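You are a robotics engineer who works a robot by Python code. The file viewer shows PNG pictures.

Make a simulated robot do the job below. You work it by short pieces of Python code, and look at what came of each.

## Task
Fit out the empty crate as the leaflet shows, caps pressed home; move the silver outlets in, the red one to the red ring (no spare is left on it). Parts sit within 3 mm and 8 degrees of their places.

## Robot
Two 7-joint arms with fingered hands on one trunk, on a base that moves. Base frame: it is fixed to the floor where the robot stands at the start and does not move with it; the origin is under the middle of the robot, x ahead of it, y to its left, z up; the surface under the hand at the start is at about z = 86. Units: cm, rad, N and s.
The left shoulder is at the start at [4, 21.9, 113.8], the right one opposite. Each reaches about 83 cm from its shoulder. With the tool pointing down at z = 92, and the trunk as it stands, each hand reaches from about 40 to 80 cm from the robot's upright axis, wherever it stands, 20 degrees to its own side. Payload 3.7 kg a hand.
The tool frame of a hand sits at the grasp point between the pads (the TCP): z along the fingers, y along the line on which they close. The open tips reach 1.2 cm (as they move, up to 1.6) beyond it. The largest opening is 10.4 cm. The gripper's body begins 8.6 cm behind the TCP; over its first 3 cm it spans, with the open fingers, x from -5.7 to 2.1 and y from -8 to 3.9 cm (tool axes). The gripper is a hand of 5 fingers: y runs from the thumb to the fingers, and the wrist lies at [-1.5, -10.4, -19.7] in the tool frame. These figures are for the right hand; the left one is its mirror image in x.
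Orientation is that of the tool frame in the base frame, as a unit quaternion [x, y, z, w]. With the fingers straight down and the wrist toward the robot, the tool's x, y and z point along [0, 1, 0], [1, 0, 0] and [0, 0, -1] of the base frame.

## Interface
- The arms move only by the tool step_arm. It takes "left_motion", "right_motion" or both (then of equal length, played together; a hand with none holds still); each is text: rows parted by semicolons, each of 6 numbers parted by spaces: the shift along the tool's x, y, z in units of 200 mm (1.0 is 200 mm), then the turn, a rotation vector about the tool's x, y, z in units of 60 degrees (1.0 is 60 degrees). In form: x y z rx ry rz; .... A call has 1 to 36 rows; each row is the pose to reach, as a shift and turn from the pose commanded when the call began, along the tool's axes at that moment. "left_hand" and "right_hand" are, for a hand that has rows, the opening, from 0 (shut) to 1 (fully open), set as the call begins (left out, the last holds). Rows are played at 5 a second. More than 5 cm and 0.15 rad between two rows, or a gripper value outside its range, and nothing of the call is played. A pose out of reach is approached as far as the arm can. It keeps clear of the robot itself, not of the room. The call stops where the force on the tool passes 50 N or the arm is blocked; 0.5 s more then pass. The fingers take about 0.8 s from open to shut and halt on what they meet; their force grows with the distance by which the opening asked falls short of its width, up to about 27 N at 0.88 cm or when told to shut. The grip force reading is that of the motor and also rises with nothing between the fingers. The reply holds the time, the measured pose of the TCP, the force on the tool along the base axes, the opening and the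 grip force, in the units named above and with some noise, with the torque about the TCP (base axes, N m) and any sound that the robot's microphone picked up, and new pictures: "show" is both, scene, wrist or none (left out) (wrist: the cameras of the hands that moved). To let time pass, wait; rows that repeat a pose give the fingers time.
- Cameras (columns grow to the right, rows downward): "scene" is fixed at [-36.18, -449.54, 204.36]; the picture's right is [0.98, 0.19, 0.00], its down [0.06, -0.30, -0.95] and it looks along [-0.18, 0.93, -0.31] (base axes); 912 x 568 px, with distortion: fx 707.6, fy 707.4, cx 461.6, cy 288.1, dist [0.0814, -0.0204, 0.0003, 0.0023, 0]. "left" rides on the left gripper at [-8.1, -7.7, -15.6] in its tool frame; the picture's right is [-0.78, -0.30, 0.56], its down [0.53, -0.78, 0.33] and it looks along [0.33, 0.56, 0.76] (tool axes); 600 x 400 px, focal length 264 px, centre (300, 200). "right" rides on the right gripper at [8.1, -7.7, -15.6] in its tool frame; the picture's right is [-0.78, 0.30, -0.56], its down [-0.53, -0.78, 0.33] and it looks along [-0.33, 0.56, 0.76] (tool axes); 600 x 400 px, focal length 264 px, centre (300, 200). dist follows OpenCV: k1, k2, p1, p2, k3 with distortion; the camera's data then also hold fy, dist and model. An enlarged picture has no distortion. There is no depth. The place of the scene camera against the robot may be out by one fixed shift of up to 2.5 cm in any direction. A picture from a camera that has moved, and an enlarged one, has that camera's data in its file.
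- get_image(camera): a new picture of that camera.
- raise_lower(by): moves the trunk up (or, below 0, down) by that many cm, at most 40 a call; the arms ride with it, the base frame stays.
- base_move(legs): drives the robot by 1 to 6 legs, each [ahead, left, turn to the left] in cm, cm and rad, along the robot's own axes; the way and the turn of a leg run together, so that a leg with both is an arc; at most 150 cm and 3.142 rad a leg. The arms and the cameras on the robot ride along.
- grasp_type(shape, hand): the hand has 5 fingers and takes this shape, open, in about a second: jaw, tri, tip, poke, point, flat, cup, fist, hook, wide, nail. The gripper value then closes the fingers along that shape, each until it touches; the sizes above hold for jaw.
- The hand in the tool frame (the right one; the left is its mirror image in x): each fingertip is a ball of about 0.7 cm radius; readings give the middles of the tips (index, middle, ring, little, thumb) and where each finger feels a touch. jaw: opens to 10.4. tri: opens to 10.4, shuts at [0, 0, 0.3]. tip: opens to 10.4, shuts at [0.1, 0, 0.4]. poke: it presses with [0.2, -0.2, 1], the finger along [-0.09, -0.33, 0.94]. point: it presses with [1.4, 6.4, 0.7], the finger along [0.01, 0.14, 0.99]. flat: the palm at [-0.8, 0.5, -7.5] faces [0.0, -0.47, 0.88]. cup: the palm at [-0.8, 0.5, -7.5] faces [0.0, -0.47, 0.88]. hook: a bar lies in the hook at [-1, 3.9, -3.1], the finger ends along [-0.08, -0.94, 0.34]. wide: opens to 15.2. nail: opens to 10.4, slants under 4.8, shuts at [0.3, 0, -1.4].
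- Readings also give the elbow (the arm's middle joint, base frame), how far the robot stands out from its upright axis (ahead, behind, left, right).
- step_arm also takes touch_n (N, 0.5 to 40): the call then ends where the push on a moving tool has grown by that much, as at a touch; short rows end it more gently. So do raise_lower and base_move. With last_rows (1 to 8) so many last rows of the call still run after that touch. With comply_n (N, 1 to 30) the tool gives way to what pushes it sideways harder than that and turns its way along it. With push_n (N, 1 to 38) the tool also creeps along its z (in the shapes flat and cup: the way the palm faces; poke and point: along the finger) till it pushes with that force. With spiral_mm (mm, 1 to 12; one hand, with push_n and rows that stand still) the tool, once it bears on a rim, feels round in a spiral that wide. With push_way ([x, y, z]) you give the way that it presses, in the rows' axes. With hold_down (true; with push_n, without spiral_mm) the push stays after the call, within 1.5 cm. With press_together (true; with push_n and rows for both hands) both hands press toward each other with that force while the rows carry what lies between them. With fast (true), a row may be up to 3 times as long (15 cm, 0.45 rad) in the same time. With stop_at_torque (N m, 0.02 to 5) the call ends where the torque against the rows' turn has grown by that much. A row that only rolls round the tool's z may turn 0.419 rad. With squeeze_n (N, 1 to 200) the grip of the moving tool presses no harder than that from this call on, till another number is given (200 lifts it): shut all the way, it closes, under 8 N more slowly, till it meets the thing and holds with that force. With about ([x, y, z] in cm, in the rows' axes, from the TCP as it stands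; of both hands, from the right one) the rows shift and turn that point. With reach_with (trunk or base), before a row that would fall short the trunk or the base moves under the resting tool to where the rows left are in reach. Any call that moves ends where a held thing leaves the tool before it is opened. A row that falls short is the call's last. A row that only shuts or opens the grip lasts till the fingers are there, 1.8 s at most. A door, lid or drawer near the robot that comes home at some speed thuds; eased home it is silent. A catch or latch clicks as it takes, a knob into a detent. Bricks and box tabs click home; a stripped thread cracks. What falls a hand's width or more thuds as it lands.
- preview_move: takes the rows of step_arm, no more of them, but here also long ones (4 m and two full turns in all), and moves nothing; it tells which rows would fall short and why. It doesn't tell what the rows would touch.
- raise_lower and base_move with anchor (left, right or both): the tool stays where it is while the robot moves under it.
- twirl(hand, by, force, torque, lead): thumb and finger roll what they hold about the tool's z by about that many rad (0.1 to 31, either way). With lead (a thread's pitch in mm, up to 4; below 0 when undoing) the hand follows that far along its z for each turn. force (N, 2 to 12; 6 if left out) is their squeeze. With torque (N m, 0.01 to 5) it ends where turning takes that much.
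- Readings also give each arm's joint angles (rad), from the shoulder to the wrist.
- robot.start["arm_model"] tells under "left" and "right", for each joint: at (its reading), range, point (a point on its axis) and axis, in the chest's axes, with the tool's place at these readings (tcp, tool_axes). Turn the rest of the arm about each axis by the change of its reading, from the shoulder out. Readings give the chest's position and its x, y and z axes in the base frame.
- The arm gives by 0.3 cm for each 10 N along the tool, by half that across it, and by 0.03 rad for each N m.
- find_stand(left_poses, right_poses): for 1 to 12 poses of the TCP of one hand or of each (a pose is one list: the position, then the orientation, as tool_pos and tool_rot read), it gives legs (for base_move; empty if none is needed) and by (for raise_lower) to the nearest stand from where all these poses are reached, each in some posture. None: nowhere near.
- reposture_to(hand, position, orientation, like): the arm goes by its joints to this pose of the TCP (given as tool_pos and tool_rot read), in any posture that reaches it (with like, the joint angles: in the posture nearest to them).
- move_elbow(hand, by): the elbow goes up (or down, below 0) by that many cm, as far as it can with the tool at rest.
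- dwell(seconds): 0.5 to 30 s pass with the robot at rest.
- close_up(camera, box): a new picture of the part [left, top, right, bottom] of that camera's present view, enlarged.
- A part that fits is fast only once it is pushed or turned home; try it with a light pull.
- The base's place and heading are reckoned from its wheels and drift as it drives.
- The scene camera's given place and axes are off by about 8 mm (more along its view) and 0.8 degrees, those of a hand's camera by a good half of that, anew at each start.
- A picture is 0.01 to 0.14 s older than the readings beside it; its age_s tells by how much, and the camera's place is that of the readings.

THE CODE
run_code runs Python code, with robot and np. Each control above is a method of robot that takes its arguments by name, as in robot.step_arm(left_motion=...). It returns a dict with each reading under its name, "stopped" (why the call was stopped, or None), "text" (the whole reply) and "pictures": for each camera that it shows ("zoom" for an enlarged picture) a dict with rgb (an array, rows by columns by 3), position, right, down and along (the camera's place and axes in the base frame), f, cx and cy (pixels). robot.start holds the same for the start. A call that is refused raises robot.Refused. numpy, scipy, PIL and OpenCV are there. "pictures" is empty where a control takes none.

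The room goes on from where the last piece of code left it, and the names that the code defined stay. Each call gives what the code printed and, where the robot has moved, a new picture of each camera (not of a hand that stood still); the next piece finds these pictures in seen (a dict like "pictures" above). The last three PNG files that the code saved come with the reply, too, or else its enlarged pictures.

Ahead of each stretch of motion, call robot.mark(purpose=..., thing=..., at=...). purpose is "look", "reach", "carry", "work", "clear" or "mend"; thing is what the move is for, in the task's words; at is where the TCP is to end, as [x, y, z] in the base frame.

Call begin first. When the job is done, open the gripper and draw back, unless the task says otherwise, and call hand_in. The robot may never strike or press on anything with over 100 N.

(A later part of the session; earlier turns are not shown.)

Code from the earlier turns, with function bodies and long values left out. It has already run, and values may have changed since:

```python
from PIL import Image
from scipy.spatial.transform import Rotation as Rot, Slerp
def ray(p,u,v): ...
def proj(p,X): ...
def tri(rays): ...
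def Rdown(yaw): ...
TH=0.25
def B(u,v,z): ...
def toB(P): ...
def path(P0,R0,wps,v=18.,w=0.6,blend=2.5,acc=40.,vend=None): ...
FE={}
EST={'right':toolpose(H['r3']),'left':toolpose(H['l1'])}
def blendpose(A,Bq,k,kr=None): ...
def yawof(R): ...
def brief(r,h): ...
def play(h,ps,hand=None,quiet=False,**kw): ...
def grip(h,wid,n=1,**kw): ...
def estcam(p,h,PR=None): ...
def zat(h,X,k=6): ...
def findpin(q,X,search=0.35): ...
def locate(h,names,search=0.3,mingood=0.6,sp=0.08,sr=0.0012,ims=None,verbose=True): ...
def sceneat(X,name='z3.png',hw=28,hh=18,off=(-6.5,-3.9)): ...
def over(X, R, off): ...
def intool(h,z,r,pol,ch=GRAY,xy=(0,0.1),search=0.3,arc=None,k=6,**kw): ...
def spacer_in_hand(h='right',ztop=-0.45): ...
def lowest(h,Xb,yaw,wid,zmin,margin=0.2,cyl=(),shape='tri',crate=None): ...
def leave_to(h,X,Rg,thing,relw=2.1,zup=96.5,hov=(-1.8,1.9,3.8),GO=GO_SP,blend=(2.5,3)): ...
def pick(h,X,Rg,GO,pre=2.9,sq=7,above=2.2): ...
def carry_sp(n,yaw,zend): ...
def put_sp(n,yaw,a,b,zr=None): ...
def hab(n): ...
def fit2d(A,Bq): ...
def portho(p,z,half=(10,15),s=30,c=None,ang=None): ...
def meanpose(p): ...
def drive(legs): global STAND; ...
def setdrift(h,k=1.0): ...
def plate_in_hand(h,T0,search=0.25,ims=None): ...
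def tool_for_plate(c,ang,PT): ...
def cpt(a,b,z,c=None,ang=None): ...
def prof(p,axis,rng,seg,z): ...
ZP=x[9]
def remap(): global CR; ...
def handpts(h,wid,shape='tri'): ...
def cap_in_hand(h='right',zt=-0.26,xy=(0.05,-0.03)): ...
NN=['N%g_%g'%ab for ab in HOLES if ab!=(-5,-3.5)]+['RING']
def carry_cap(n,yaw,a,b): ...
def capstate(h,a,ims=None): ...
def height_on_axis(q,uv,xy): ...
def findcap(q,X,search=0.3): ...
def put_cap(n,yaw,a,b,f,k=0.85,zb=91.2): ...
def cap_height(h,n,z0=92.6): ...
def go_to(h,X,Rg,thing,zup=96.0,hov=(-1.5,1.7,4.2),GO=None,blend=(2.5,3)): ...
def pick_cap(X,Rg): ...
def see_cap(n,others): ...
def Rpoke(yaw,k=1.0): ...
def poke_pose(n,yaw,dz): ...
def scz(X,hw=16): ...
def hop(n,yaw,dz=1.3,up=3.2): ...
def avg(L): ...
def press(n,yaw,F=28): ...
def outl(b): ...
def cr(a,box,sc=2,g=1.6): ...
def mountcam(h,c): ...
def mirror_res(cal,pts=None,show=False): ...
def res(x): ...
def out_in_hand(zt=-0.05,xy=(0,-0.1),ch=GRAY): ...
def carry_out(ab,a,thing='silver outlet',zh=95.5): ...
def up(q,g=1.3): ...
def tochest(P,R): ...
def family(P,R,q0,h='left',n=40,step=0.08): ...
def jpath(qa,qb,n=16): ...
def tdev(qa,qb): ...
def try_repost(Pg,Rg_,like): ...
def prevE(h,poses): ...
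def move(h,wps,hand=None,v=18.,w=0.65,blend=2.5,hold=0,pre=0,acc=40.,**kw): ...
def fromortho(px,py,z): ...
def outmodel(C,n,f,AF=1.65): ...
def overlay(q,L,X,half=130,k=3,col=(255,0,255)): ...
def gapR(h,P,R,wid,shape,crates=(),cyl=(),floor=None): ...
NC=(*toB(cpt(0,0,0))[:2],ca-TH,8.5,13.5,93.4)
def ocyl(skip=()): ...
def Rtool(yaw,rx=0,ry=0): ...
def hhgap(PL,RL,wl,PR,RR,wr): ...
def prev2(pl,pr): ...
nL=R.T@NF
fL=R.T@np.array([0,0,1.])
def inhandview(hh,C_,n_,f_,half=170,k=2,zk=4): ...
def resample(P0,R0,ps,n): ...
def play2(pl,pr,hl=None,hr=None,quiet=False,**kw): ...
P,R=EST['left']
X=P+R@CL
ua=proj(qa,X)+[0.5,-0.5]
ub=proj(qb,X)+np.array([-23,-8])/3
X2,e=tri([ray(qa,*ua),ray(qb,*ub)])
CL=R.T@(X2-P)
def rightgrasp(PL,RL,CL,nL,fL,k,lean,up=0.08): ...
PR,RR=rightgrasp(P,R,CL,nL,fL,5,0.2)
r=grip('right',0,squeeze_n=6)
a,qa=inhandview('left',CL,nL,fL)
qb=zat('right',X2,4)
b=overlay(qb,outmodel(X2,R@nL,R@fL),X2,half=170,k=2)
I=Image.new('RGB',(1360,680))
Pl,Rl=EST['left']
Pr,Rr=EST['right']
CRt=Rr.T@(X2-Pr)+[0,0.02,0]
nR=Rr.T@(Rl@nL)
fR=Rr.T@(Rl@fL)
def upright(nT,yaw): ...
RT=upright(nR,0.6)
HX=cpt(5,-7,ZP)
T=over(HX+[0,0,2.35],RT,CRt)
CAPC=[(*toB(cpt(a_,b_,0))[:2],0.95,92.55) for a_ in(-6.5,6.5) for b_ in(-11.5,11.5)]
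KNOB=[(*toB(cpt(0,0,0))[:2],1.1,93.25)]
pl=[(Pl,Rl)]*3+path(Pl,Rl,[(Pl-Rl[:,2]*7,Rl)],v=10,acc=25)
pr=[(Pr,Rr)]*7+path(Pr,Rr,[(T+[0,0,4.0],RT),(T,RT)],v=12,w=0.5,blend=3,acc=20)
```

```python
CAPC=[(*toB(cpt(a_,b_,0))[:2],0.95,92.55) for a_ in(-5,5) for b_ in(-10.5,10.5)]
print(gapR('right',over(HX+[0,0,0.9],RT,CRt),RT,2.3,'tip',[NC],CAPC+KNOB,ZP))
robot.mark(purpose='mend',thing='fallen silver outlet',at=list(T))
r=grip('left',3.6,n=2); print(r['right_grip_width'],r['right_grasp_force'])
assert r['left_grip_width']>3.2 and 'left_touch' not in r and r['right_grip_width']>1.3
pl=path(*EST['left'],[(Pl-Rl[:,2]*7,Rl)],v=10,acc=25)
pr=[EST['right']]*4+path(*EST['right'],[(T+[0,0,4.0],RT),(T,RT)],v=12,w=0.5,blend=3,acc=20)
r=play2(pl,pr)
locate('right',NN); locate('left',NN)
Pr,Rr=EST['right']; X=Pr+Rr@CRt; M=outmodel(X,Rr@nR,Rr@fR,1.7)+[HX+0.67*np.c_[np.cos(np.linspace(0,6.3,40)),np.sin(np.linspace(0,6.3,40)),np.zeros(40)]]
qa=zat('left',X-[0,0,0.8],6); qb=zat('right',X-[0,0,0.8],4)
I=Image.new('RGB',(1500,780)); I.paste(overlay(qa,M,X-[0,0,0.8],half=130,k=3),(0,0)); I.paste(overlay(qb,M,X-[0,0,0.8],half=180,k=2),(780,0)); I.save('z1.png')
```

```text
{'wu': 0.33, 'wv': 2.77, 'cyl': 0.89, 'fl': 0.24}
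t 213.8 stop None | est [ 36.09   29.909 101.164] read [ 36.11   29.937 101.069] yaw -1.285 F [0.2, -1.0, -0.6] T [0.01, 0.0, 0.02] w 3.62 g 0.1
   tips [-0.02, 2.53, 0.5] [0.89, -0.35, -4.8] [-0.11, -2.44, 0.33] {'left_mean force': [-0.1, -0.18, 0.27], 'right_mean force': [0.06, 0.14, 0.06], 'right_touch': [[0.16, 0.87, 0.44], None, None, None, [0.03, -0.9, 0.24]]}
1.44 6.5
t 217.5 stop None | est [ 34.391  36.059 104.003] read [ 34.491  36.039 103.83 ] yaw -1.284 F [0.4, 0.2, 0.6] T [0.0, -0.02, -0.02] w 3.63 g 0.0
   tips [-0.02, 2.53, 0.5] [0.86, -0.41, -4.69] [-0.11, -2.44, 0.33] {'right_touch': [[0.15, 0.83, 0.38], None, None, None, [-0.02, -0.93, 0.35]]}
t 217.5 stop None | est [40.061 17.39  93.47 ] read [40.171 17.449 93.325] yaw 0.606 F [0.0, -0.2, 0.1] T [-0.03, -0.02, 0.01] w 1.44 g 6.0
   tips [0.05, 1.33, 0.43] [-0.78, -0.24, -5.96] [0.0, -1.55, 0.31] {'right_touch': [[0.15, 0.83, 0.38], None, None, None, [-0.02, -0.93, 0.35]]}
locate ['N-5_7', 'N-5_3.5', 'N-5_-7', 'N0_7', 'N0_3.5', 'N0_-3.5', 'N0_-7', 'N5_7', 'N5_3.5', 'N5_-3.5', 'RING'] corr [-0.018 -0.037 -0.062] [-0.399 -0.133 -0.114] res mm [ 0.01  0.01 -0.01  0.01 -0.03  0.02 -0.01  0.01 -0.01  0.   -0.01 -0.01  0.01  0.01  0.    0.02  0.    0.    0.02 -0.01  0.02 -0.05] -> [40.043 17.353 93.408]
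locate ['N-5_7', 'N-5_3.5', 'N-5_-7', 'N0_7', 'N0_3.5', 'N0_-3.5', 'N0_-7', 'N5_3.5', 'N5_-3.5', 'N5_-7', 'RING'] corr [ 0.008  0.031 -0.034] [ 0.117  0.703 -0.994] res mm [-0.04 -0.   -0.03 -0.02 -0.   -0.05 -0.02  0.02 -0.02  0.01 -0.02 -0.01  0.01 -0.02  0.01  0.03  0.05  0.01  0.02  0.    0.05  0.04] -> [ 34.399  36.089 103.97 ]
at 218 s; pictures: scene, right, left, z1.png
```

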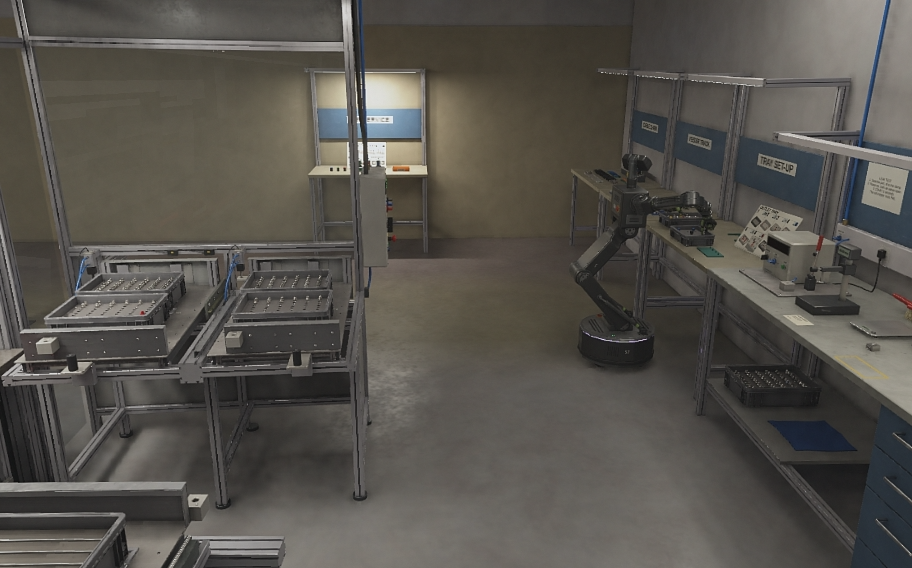

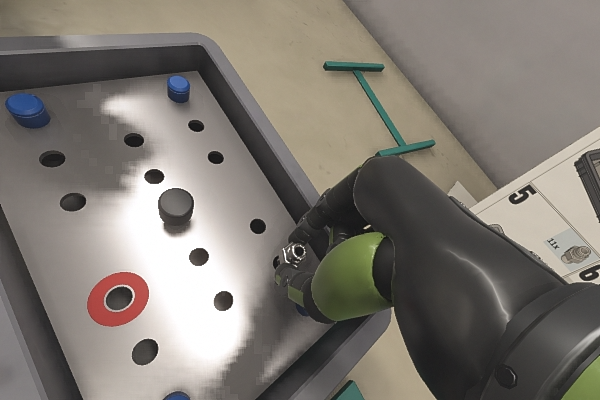

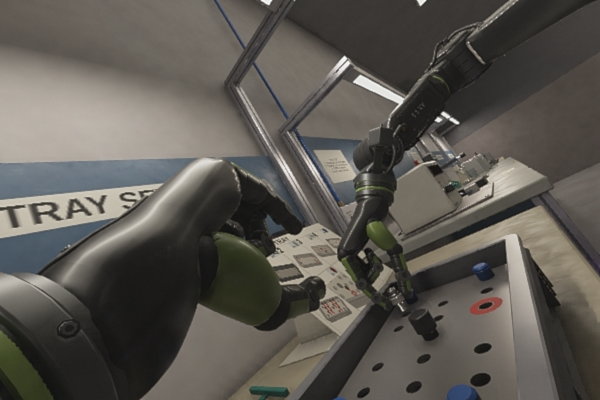

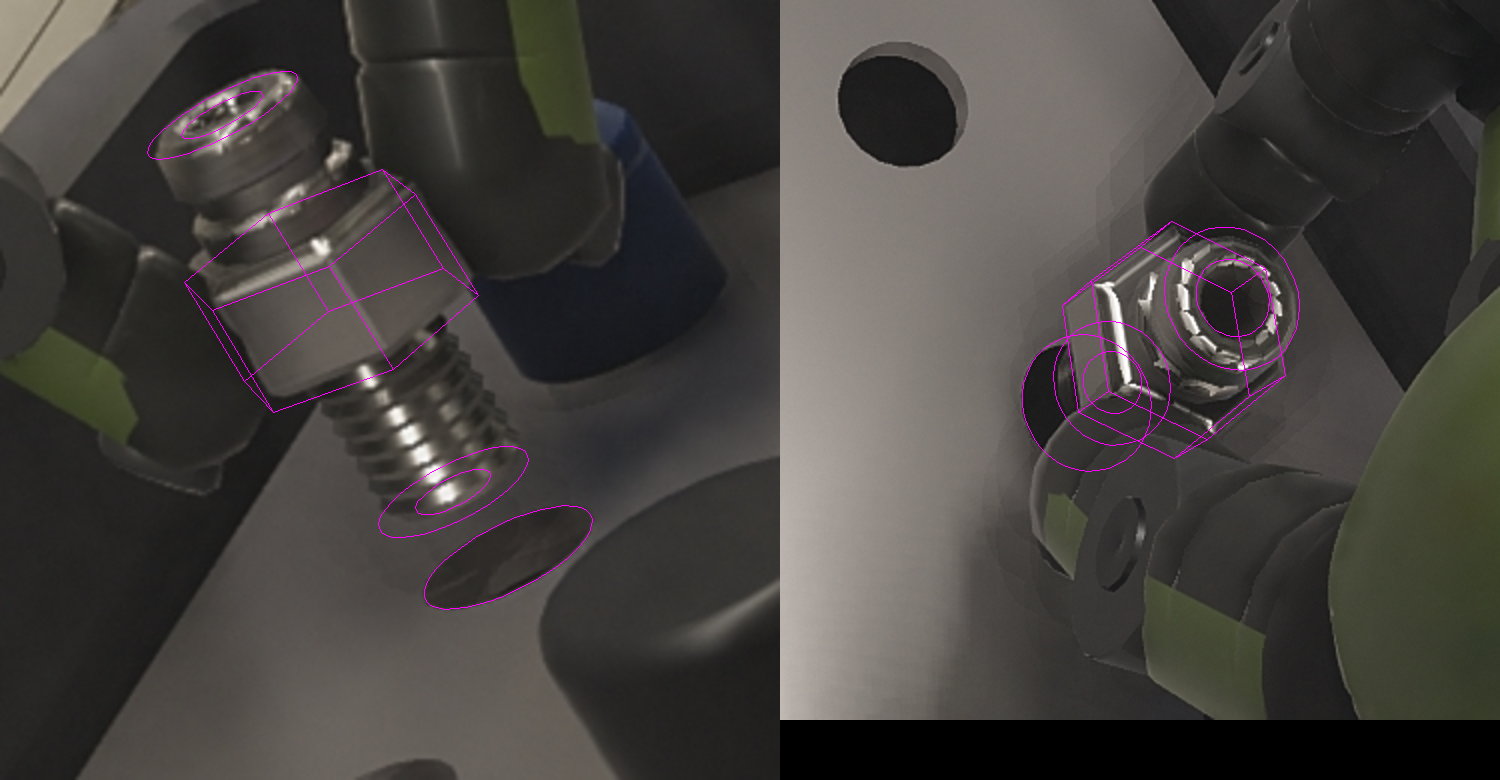

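```python
X3,e=tri([ray(qa,*(proj(qa,X)+np.array([-3,-9])/3)),ray(qb,*(proj(qb,X)+np.array([6,2])/2))]); print(toB(X3-X),e,toB(X3-HX))
CRt=Rr.T@(X3-Pr)
T1=over(HX+[0,0,1.85],RT,CRt); T2=over(HX+[0,0,1.08],RT,CRt)
r=play('right',[(T1,RT),(T1+[0,0,-0.25],RT),(T1+[0,0,-0.5],RT),(T2,RT)],touch_n=2.5)
locate('right',NN,verbose=False)
Pr,Rr=EST['right']; X=Pr+Rr@CRt; print(toB(X-HX)); M=outmodel(X,Rr@nR,Rr@fR,1.7)+[HX+0.67*np.c_[np.cos(np.linspace(0,6.3,40)),np.sin(np.linspace(0,6.3,40)),np.zeros(40)]]
qa=zat('left',X-[0,0,0.5],6); qb=zat('right',X-[0,0,0.5],4)
I=Image.new('RGB',(1500,780)); I.paste(overlay(qa,M,X-[0,0,0.5],half=130,k=3),(0,0)); I.paste(overlay(qb,M,X-[0,0,0.5],half=180,k=2),(780,0)); I.save('z1.png')
```

```text
[ 0.011 -0.046  0.053] [0.003045128822256321, 0.0030451288222352324] [ 0.103 -0.025  2.195]
t 219.0 stop stopped in row 4 (right hand): the force on the tool changed by as much as was asked; the commanded pose now lies on the row's line, as far along as the tool got | est [39.924 17.431 92.696] read [39.924 17.431 92.696] yaw 0.605 F [-0.3, -0.1, 1.4] T [-0.02, 0.0, -0.03] w 1.45 g 6.3
   tips [0.05, 1.33, 0.43] [-0.78, -0.24, -5.96] [0.0, -1.55, 0.31] {'right_touch': [[0.1, 0.91, 0.43], None, None, None, [-0.04, -0.91, 0.27]], 'stopped in row 4 (right hand)': "the force on the tool changed by as much as was asked; the commanded pose now lies on the row's line, as far along as the tool got"}
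[-0.104  0.017  1.557]
at 219 s; pictures: scene, right, z1.png
```

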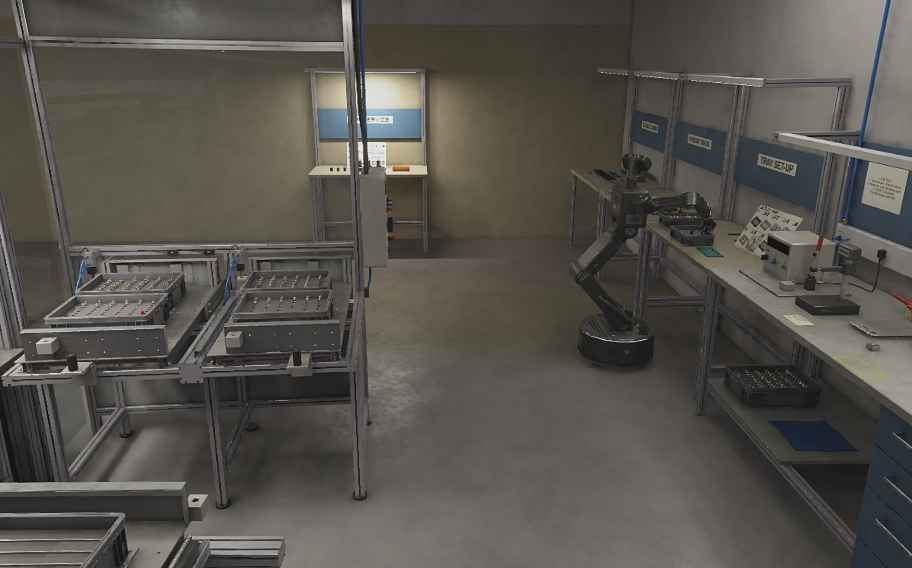

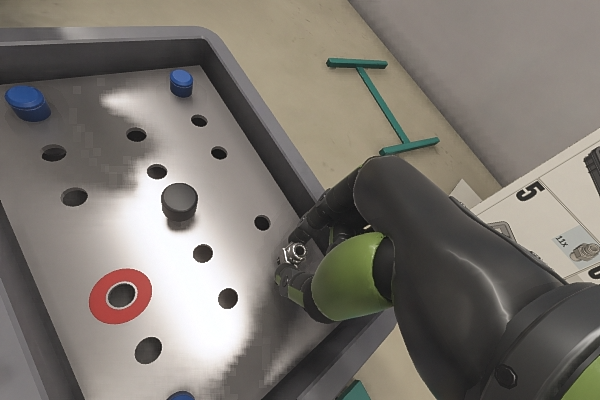

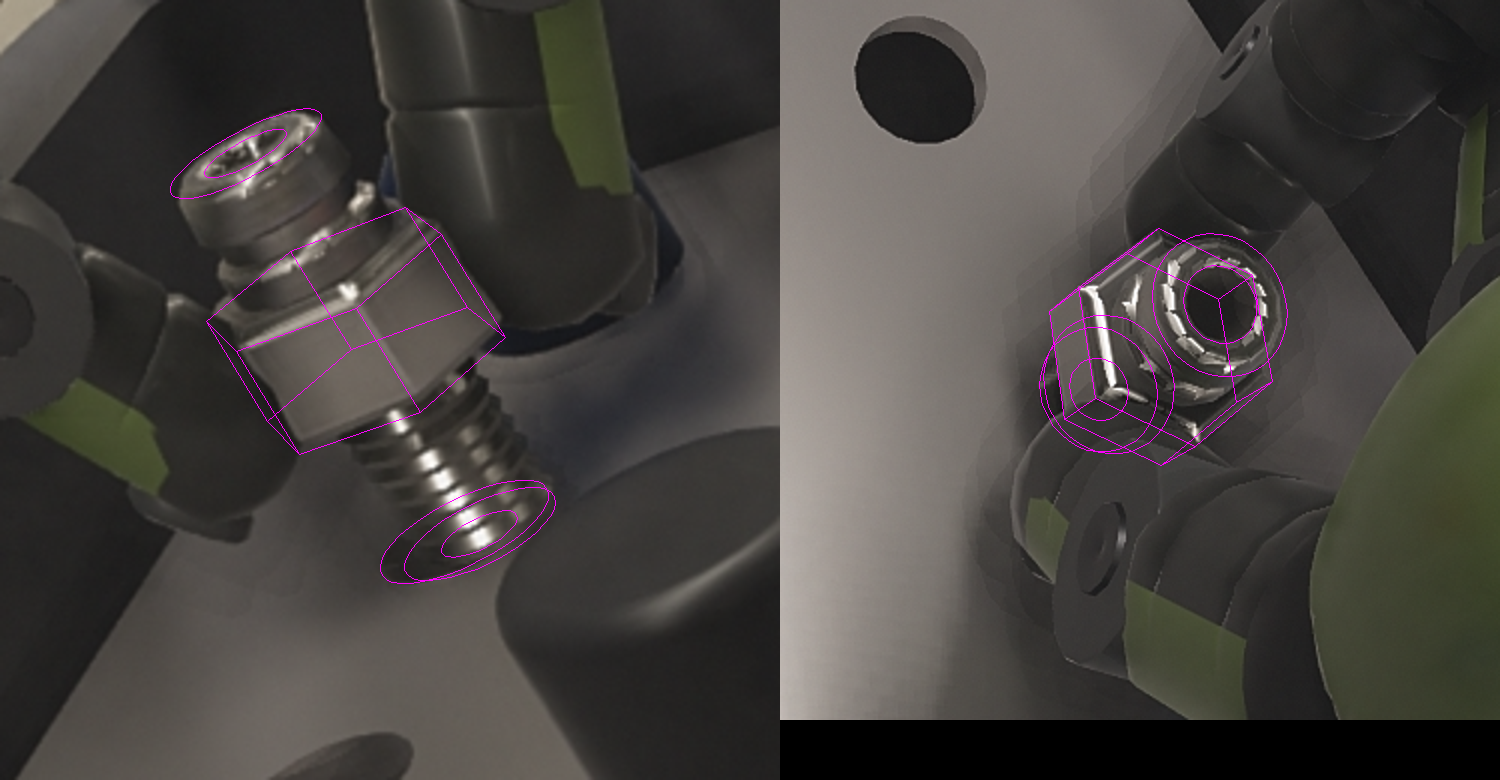

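```python
Pr,Rr=EST['right']; T1=over(HX+[0,0,1.62],Rr,CRt); T2=over(HX+[0,0,1.08],Rr,CRt)
r=play('right',[(T1,Rr),(T1,Rr),(T1+[0,0,-0.18],Rr),(T1+[0,0,-0.36],Rr),(T2,Rr)],touch_n=3)
locate('right',NN,verbose=False)
Pr,Rr=EST['right']; X=Pr+Rr@CRt; print(toB(X-HX)); M=outmodel(X,Rr@nR,Rr@fR,1.7)+[HX+0.67*np.c_[np.cos(np.linspace(0,6.3,40)),np.sin(np.linspace(0,6.3,40)),np.zeros(40)]]
qa=zat('left',X-[0,0,0.5],6); qb=zat('right',X-[0,0,0.5],4)
I=Image.new('RGB',(1500,780)); I.paste(overlay(qa,M,X-[0,0,0.5],half=130,k=3),(0,0)); I.paste(overlay(qb,M,X-[0,0,0.5],half=180,k=2),(780,0)); I.save('z1.png')
```

```text
t 220.7 stop stopped in row 5 (right hand): the force on the tool changed by as much as was asked; the commanded pose now lies on the row's line, as far along as the tool got | est [40.027 17.434 92.559] read [40.027 17.434 92.559] yaw 0.605 F [0.0, 0.1, 0.6] T [-0.02, 0.04, 0.0] w 1.44 g 6.1
   tips [0.17, 1.19, 0.38] [-0.78, -0.24, -5.96] [-0.05, -1.42, 0.25] {'right_touch': [[0.09, 0.79, 0.34], None, None, None, [-0.03, -0.84, 0.23]], 'stopped in row 5 (right hand)': "the force on the tool changed by as much as was asked; the commanded pose now lies on the row's line, as far along as the tool got"}
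[-0.023  0.017  1.452]
at 221 s; pictures: scene, z1.png
```

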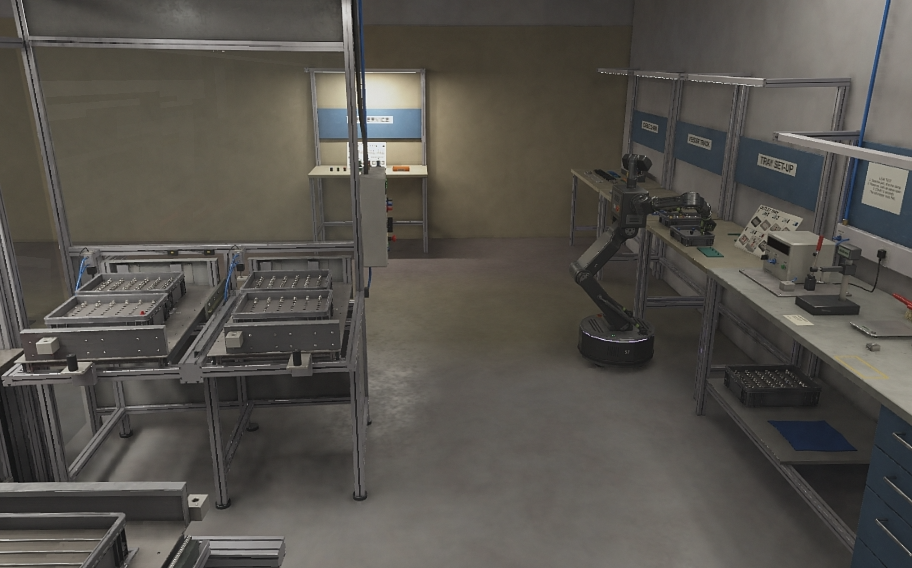

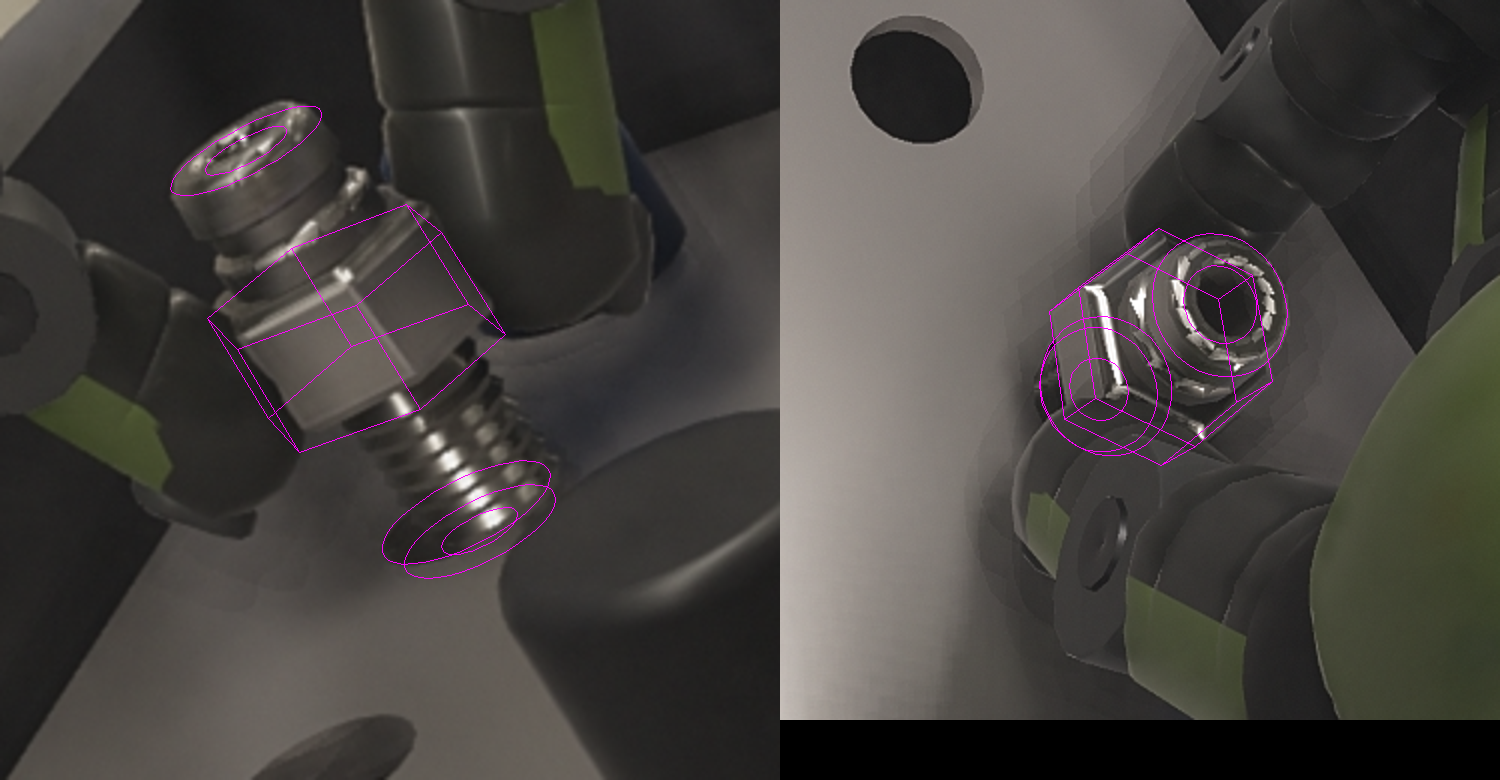

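```python
Pr,Rr=EST['right']
r=play('right',[(Pr+[0,0,0.45],Rr)]*2)
locate('right',NN,verbose=False); locate('left',NN,verbose=False)
Pr,Rr=EST['right']; X=Pr+Rr@CRt
qa=zat('left',X-[0,0,0.3],6); qb=zat('right',X,6)
def cropv(q,X,half,k):
    u,v=proj(q,X); x0,y0=int(u-half),int(v-half)
    return Image.fromarray(q['rgb']).crop((x0,y0,x0+2*half,y0+2*half)).resize((2*half*k,2*half*k),Image.BICUBIC),np.array([x0,y0]),k
A=cropv(qa,X-[0,0,0.3],115,4); Bv=cropv(qb,X,150,3)
def gam(I,g=0.65): return Image.fromarray((255*(np.array(I)/255.)**g).astype(np.uint8))
gam(A[0]).save('z1.png'); gam(Bv[0]).save('z2.png')
```

```text
t 221.1 stop None | est [39.936 17.394 93.091] read [40.044 17.384 92.953] yaw 0.605 F [0.7, -0.1, -0.2] T [0.0, -0.01, 0.01] w 1.43 g 6.3
   tips [0.17, 1.19, 0.38] [-0.78, -0.24, -5.96] [-0.05, -1.42, 0.25] {'right_touch': [[0.05, 0.75, 0.33], None, None, None, [-0.02, -0.9, 0.31]]}
at 221 s; pictures: scene, right, z1.png, z2.png
```

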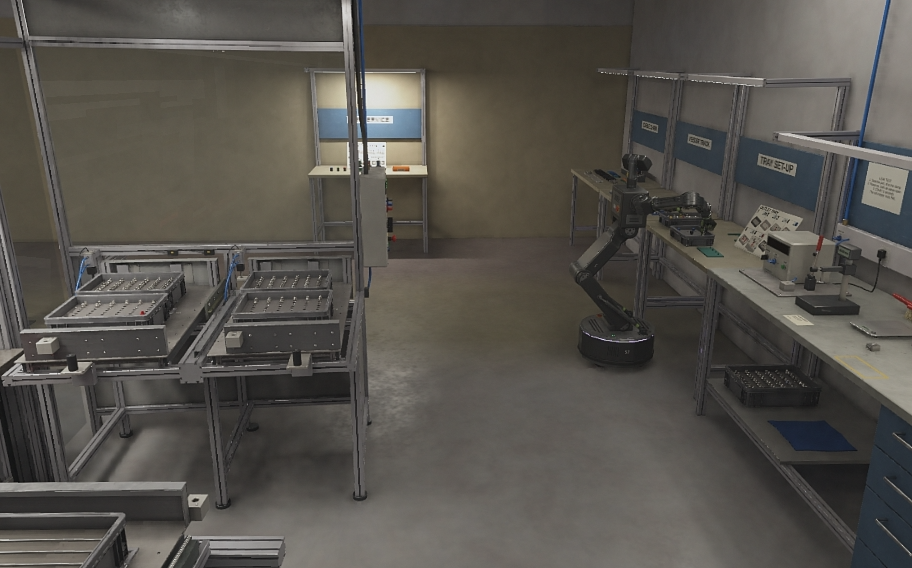

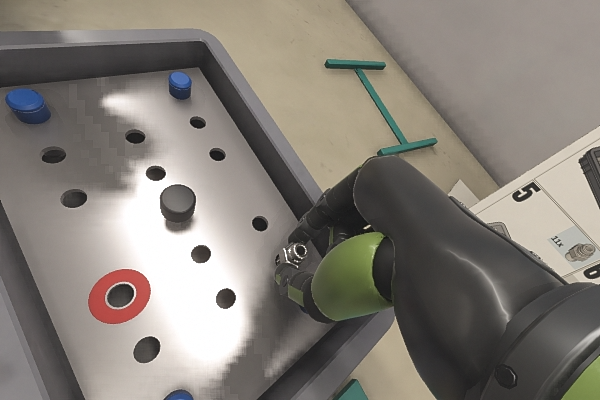

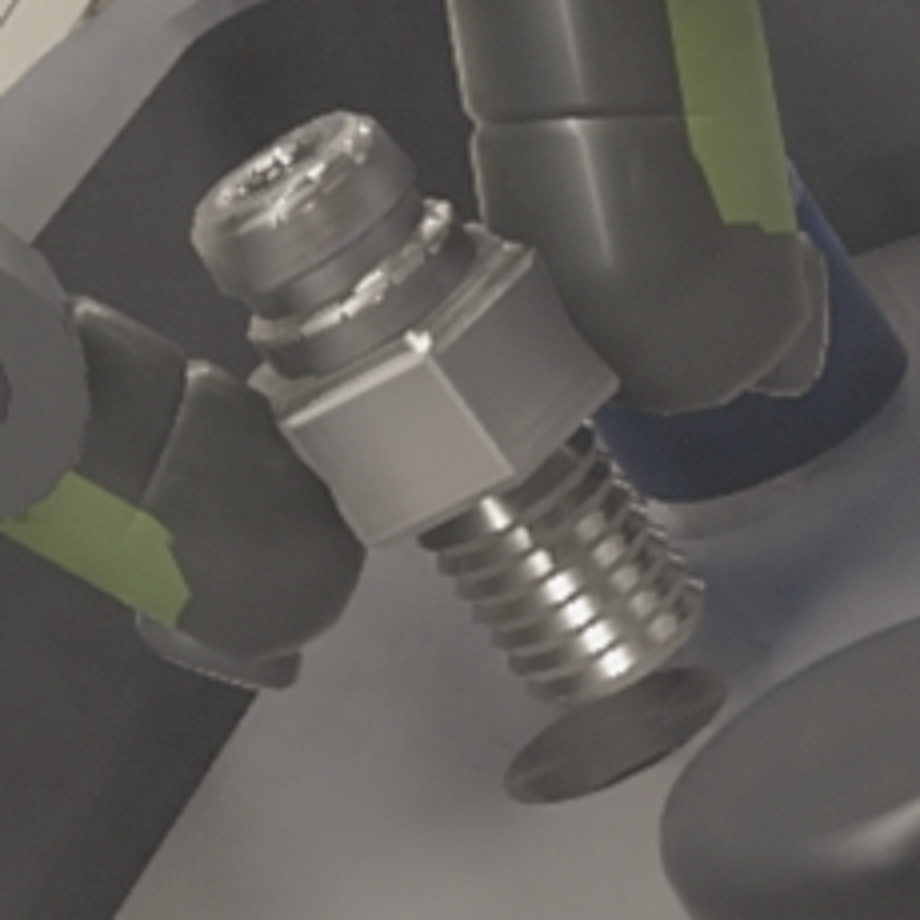

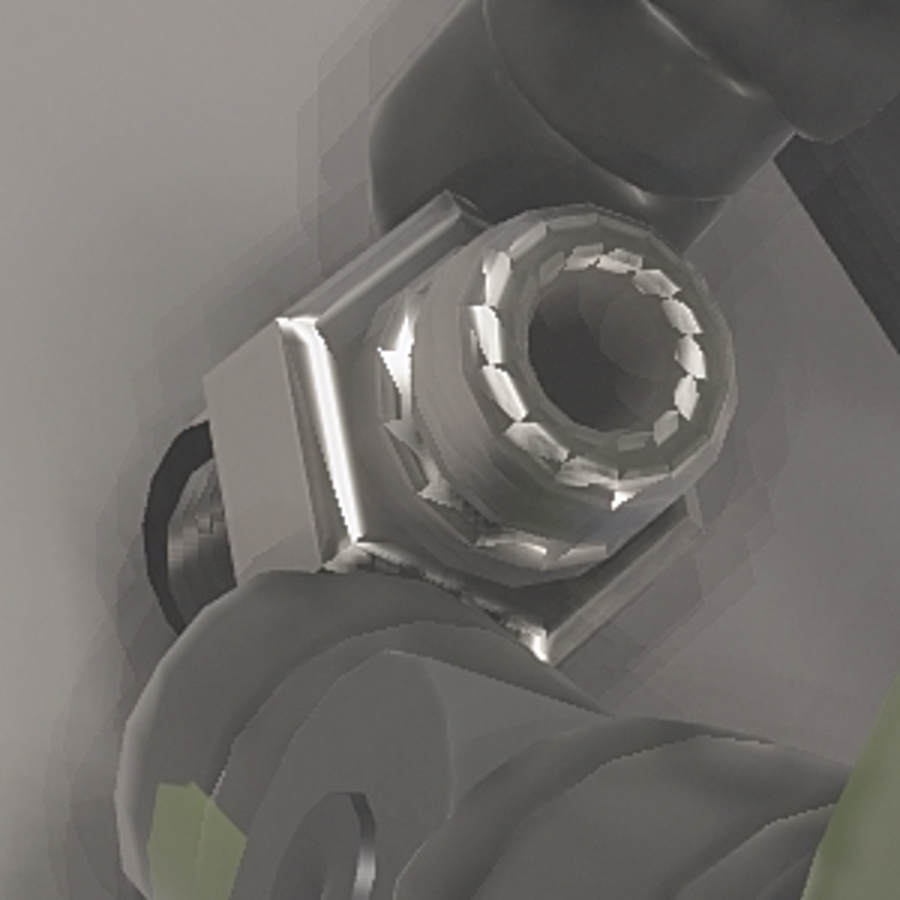

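```python
def rp(q,V,x,y): return ray(q,*(V[1]+np.array([x,y])/V[2]))
Xt,e1=tri([rp(qa,A,275,168),rp(qb,Bv,603,345)]); Xe,e2=tri([rp(qa,A,620,648),rp(qb,Bv,282,535)])
print(toB(Xt-HX),e1,toB(Xe-HX),e2,np.linalg.norm(Xt-Xe))
n_=(Xt-Xe)/np.linalg.norm(Xt-Xe); Xc=Xe+(Xt-Xe)*1.6/3.0; print('axis',toB(n_),'hex in tool',Rr.T@(Xc-Pr))
ring=lambda X,r: X+r*np.c_[np.cos(np.linspace(0,6.3,40)),np.sin(np.linspace(0,6.3,40)),np.zeros(40)]
M=outmodel(Xc,n_,Rr@fR,1.7)+[ring(HX,0.67)]
I=Image.new('RGB',(1820,920)); I.paste(overlay(qa,M,X-[0,0,0.3],half=115,k=4),(0,0)); I.paste(overlay(qb,M,X,half=150,k=3),(920,0)); gam(I).save('z1.png')
```

```text
[ 0.004 -0.062  3.335] [0.003205322990938466, 0.0032053229909361916] [-0.265  0.026  0.443] [0.048963186242743824, 0.048963186242747675] 2.9062455823204507
axis [ 0.093 -0.03   0.995] hex in tool [ 0.155 -0.139  0.274]
at 221 s; pictures: z1.png
```

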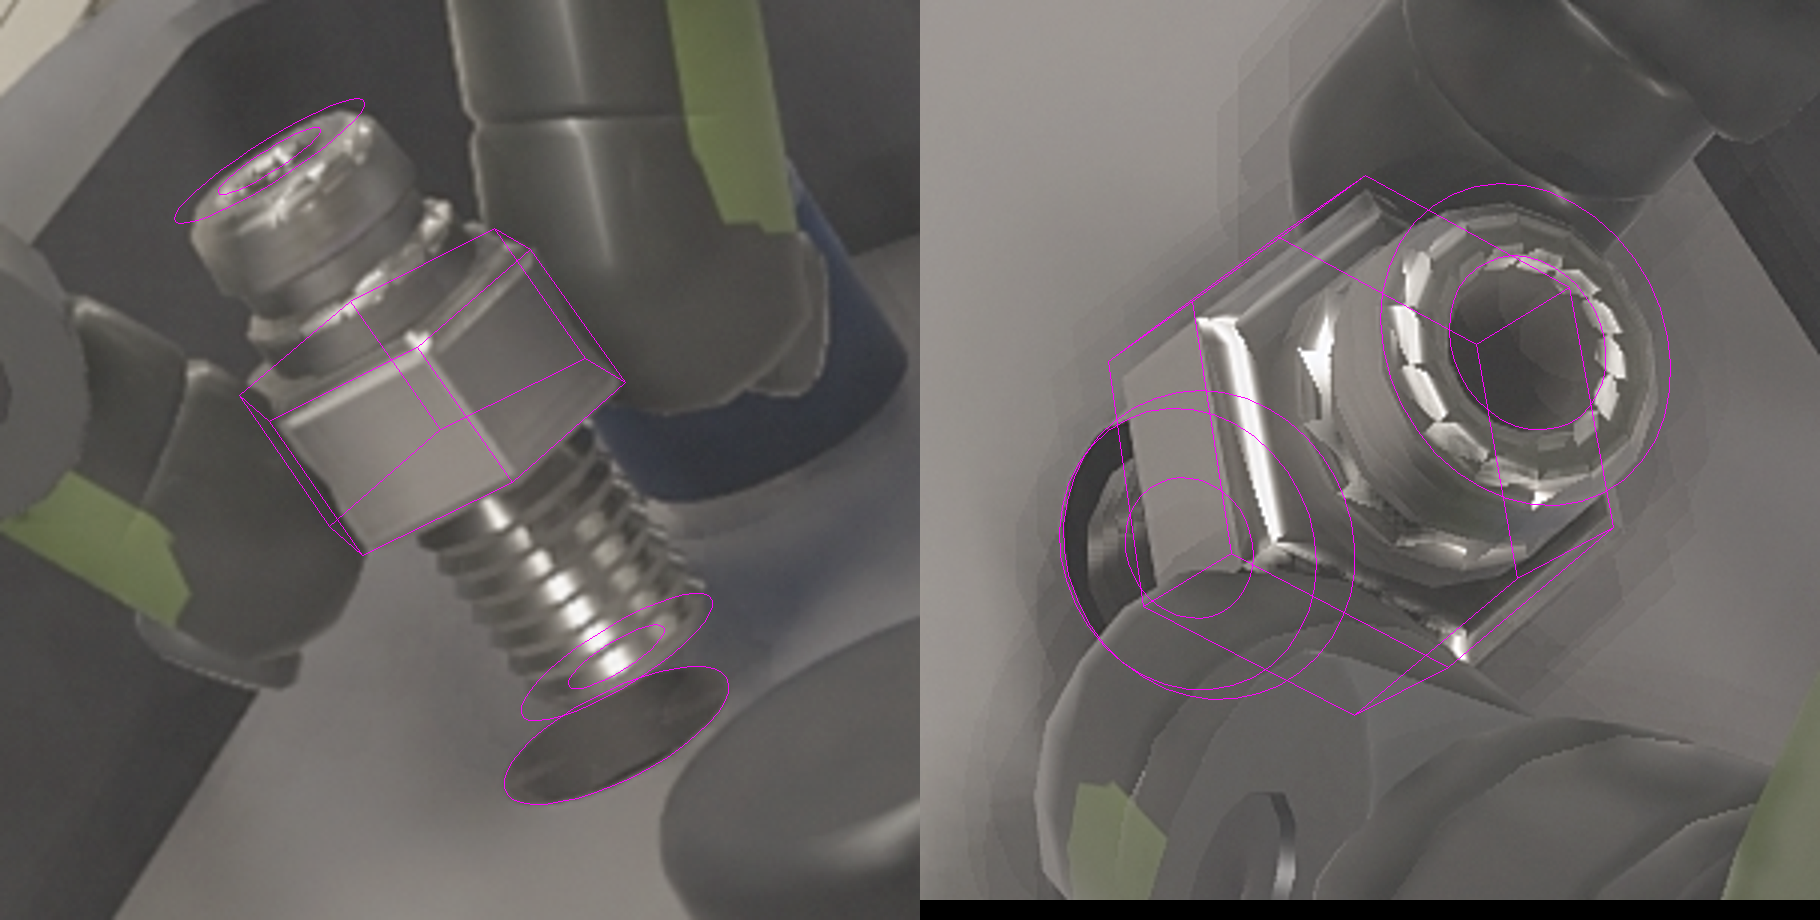

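```python
Xe=Xe+B(0.01,-0.03,-0.03); n_=(Xt-Xe)/np.linalg.norm(Xt-Xe)
ER=Rr.T@(Xe-Pr); nR=Rr.T@n_; CRt=ER+1.57*nR
RT=upright(nR,0.6); T=over(HX+[0,0,0.25],RT,ER)
r=play('right',[blendpose((Pr,Rr),(T,RT),0.6),(T,RT),(T,RT)])
locate('right',NN,verbose=False); Pr,Rr=EST['right']; X=Pr+Rr@CRt; print('end',toB(Pr+Rr@ER-HX),toB(Rr@nR))
qa=zat('left',X-[0,0,0.3],6); qb=zat('right',X,6)
M=outmodel(X,Rr@nR,Rr@fR,1.7)+[ring(HX,0.67)]
I=Image.new('RGB',(1820,920)); I.paste(overlay(qa,M,X-[0,0,0.3],half=115,k=4),(0,0)); I.paste(overlay(qb,M,X,half=150,k=3),(920,0)); gam(I).save('z1.png')
```

```text
t 221.9 stop None | est [39.994 17.349 92.938] read [40.025 17.359 92.919] yaw 0.599 F [-0.6, 0.8, 0.0] T [0.02, -0.02, -0.05] w 1.43 g 5.6
   tips [0.17, 1.19, 0.38] [-0.78, -0.24, -5.96] [-0.05, -1.42, 0.25] {'right_touch': [[0.12, 0.72, 0.29], None, None, None, [-0.03, -0.91, 0.31]]}
end [0.011 0.002 0.241] [0.001 0.001 1.   ]
at 222 s; pictures: scene, right, z1.png
```

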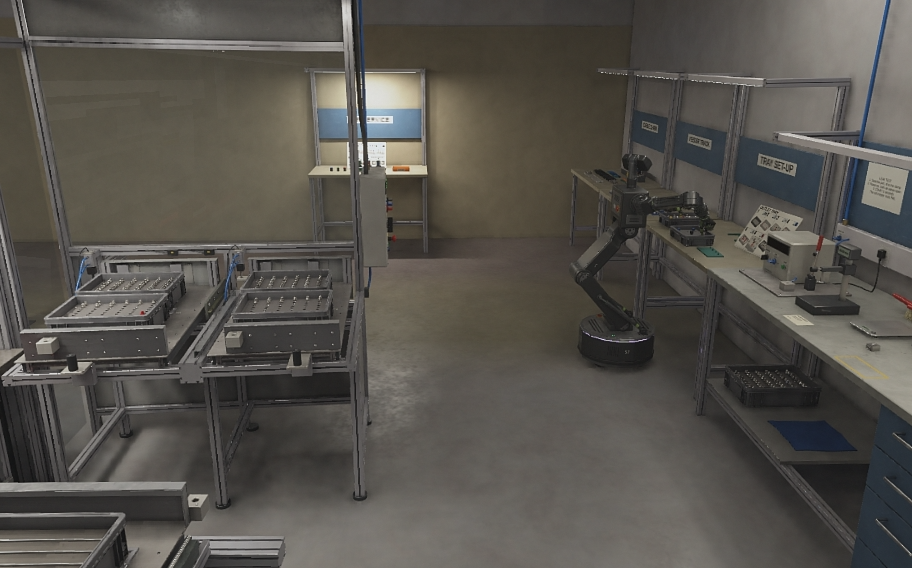

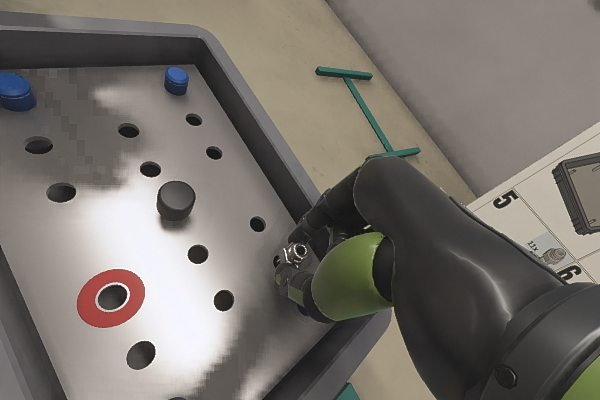

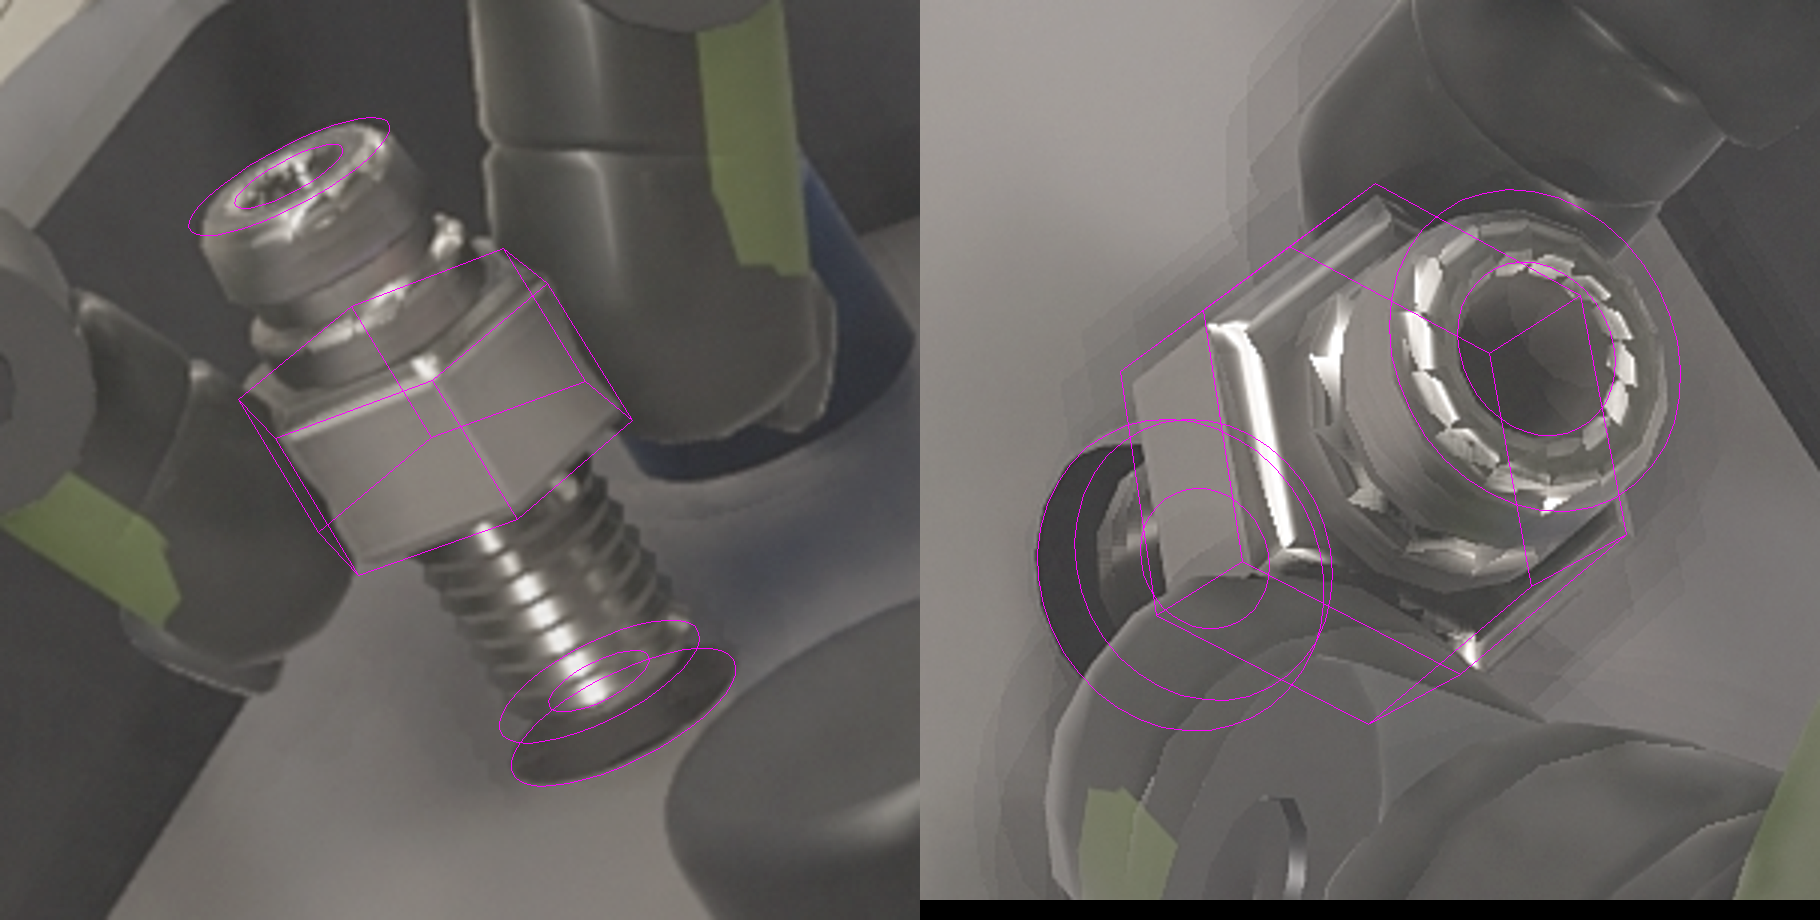

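```python
Pr,Rr=EST['right']; T=over(HX+[0,0,-0.45],Rr,ER)
r=play('right',[(Pr+(T-Pr)*s,Rr) for s in(0.25,0.5,0.75,1)],touch_n=3)
locate('right',NN,verbose=False); Pr,Rr=EST['right']; X=Pr+Rr@CRt; print('end',toB(Pr+Rr@ER-HX),toB(Rr@nR))
qa=zat('left',X-[0,0,0.3],6); qb=zat('right',X,6)
M=outmodel(X,Rr@nR,Rr@fR,1.7)+[ring(HX,0.67)]
I=Image.new('RGB',(1820,920)); I.paste(overlay(qa,M,X-[0,0,0.3],half=115,k=4),(0,0)); I.paste(overlay(qb,M,X,half=150,k=3),(920,0)); gam(I).save('z1.png')
```

```text
t 223.1 stop None | est [40.005 17.366 92.238] read [40.08  17.452 92.22 ] yaw 0.600 F [0.5, 0.1, -0.1] T [-0.03, 0.0, 0.01] w 1.43 g 5.8
   tips [0.17, 1.19, 0.38] [-0.78, -0.24, -5.96] [-0.05, -1.42, 0.25] {'right_touch': [[0.1, 0.78, 0.28], None, None, None, [-0.02, -0.89, 0.29]]}
end [ 0.033 -0.006 -0.456] [0.003 0.002 1.   ]
at 223 s; pictures: scene, right, z1.png
```

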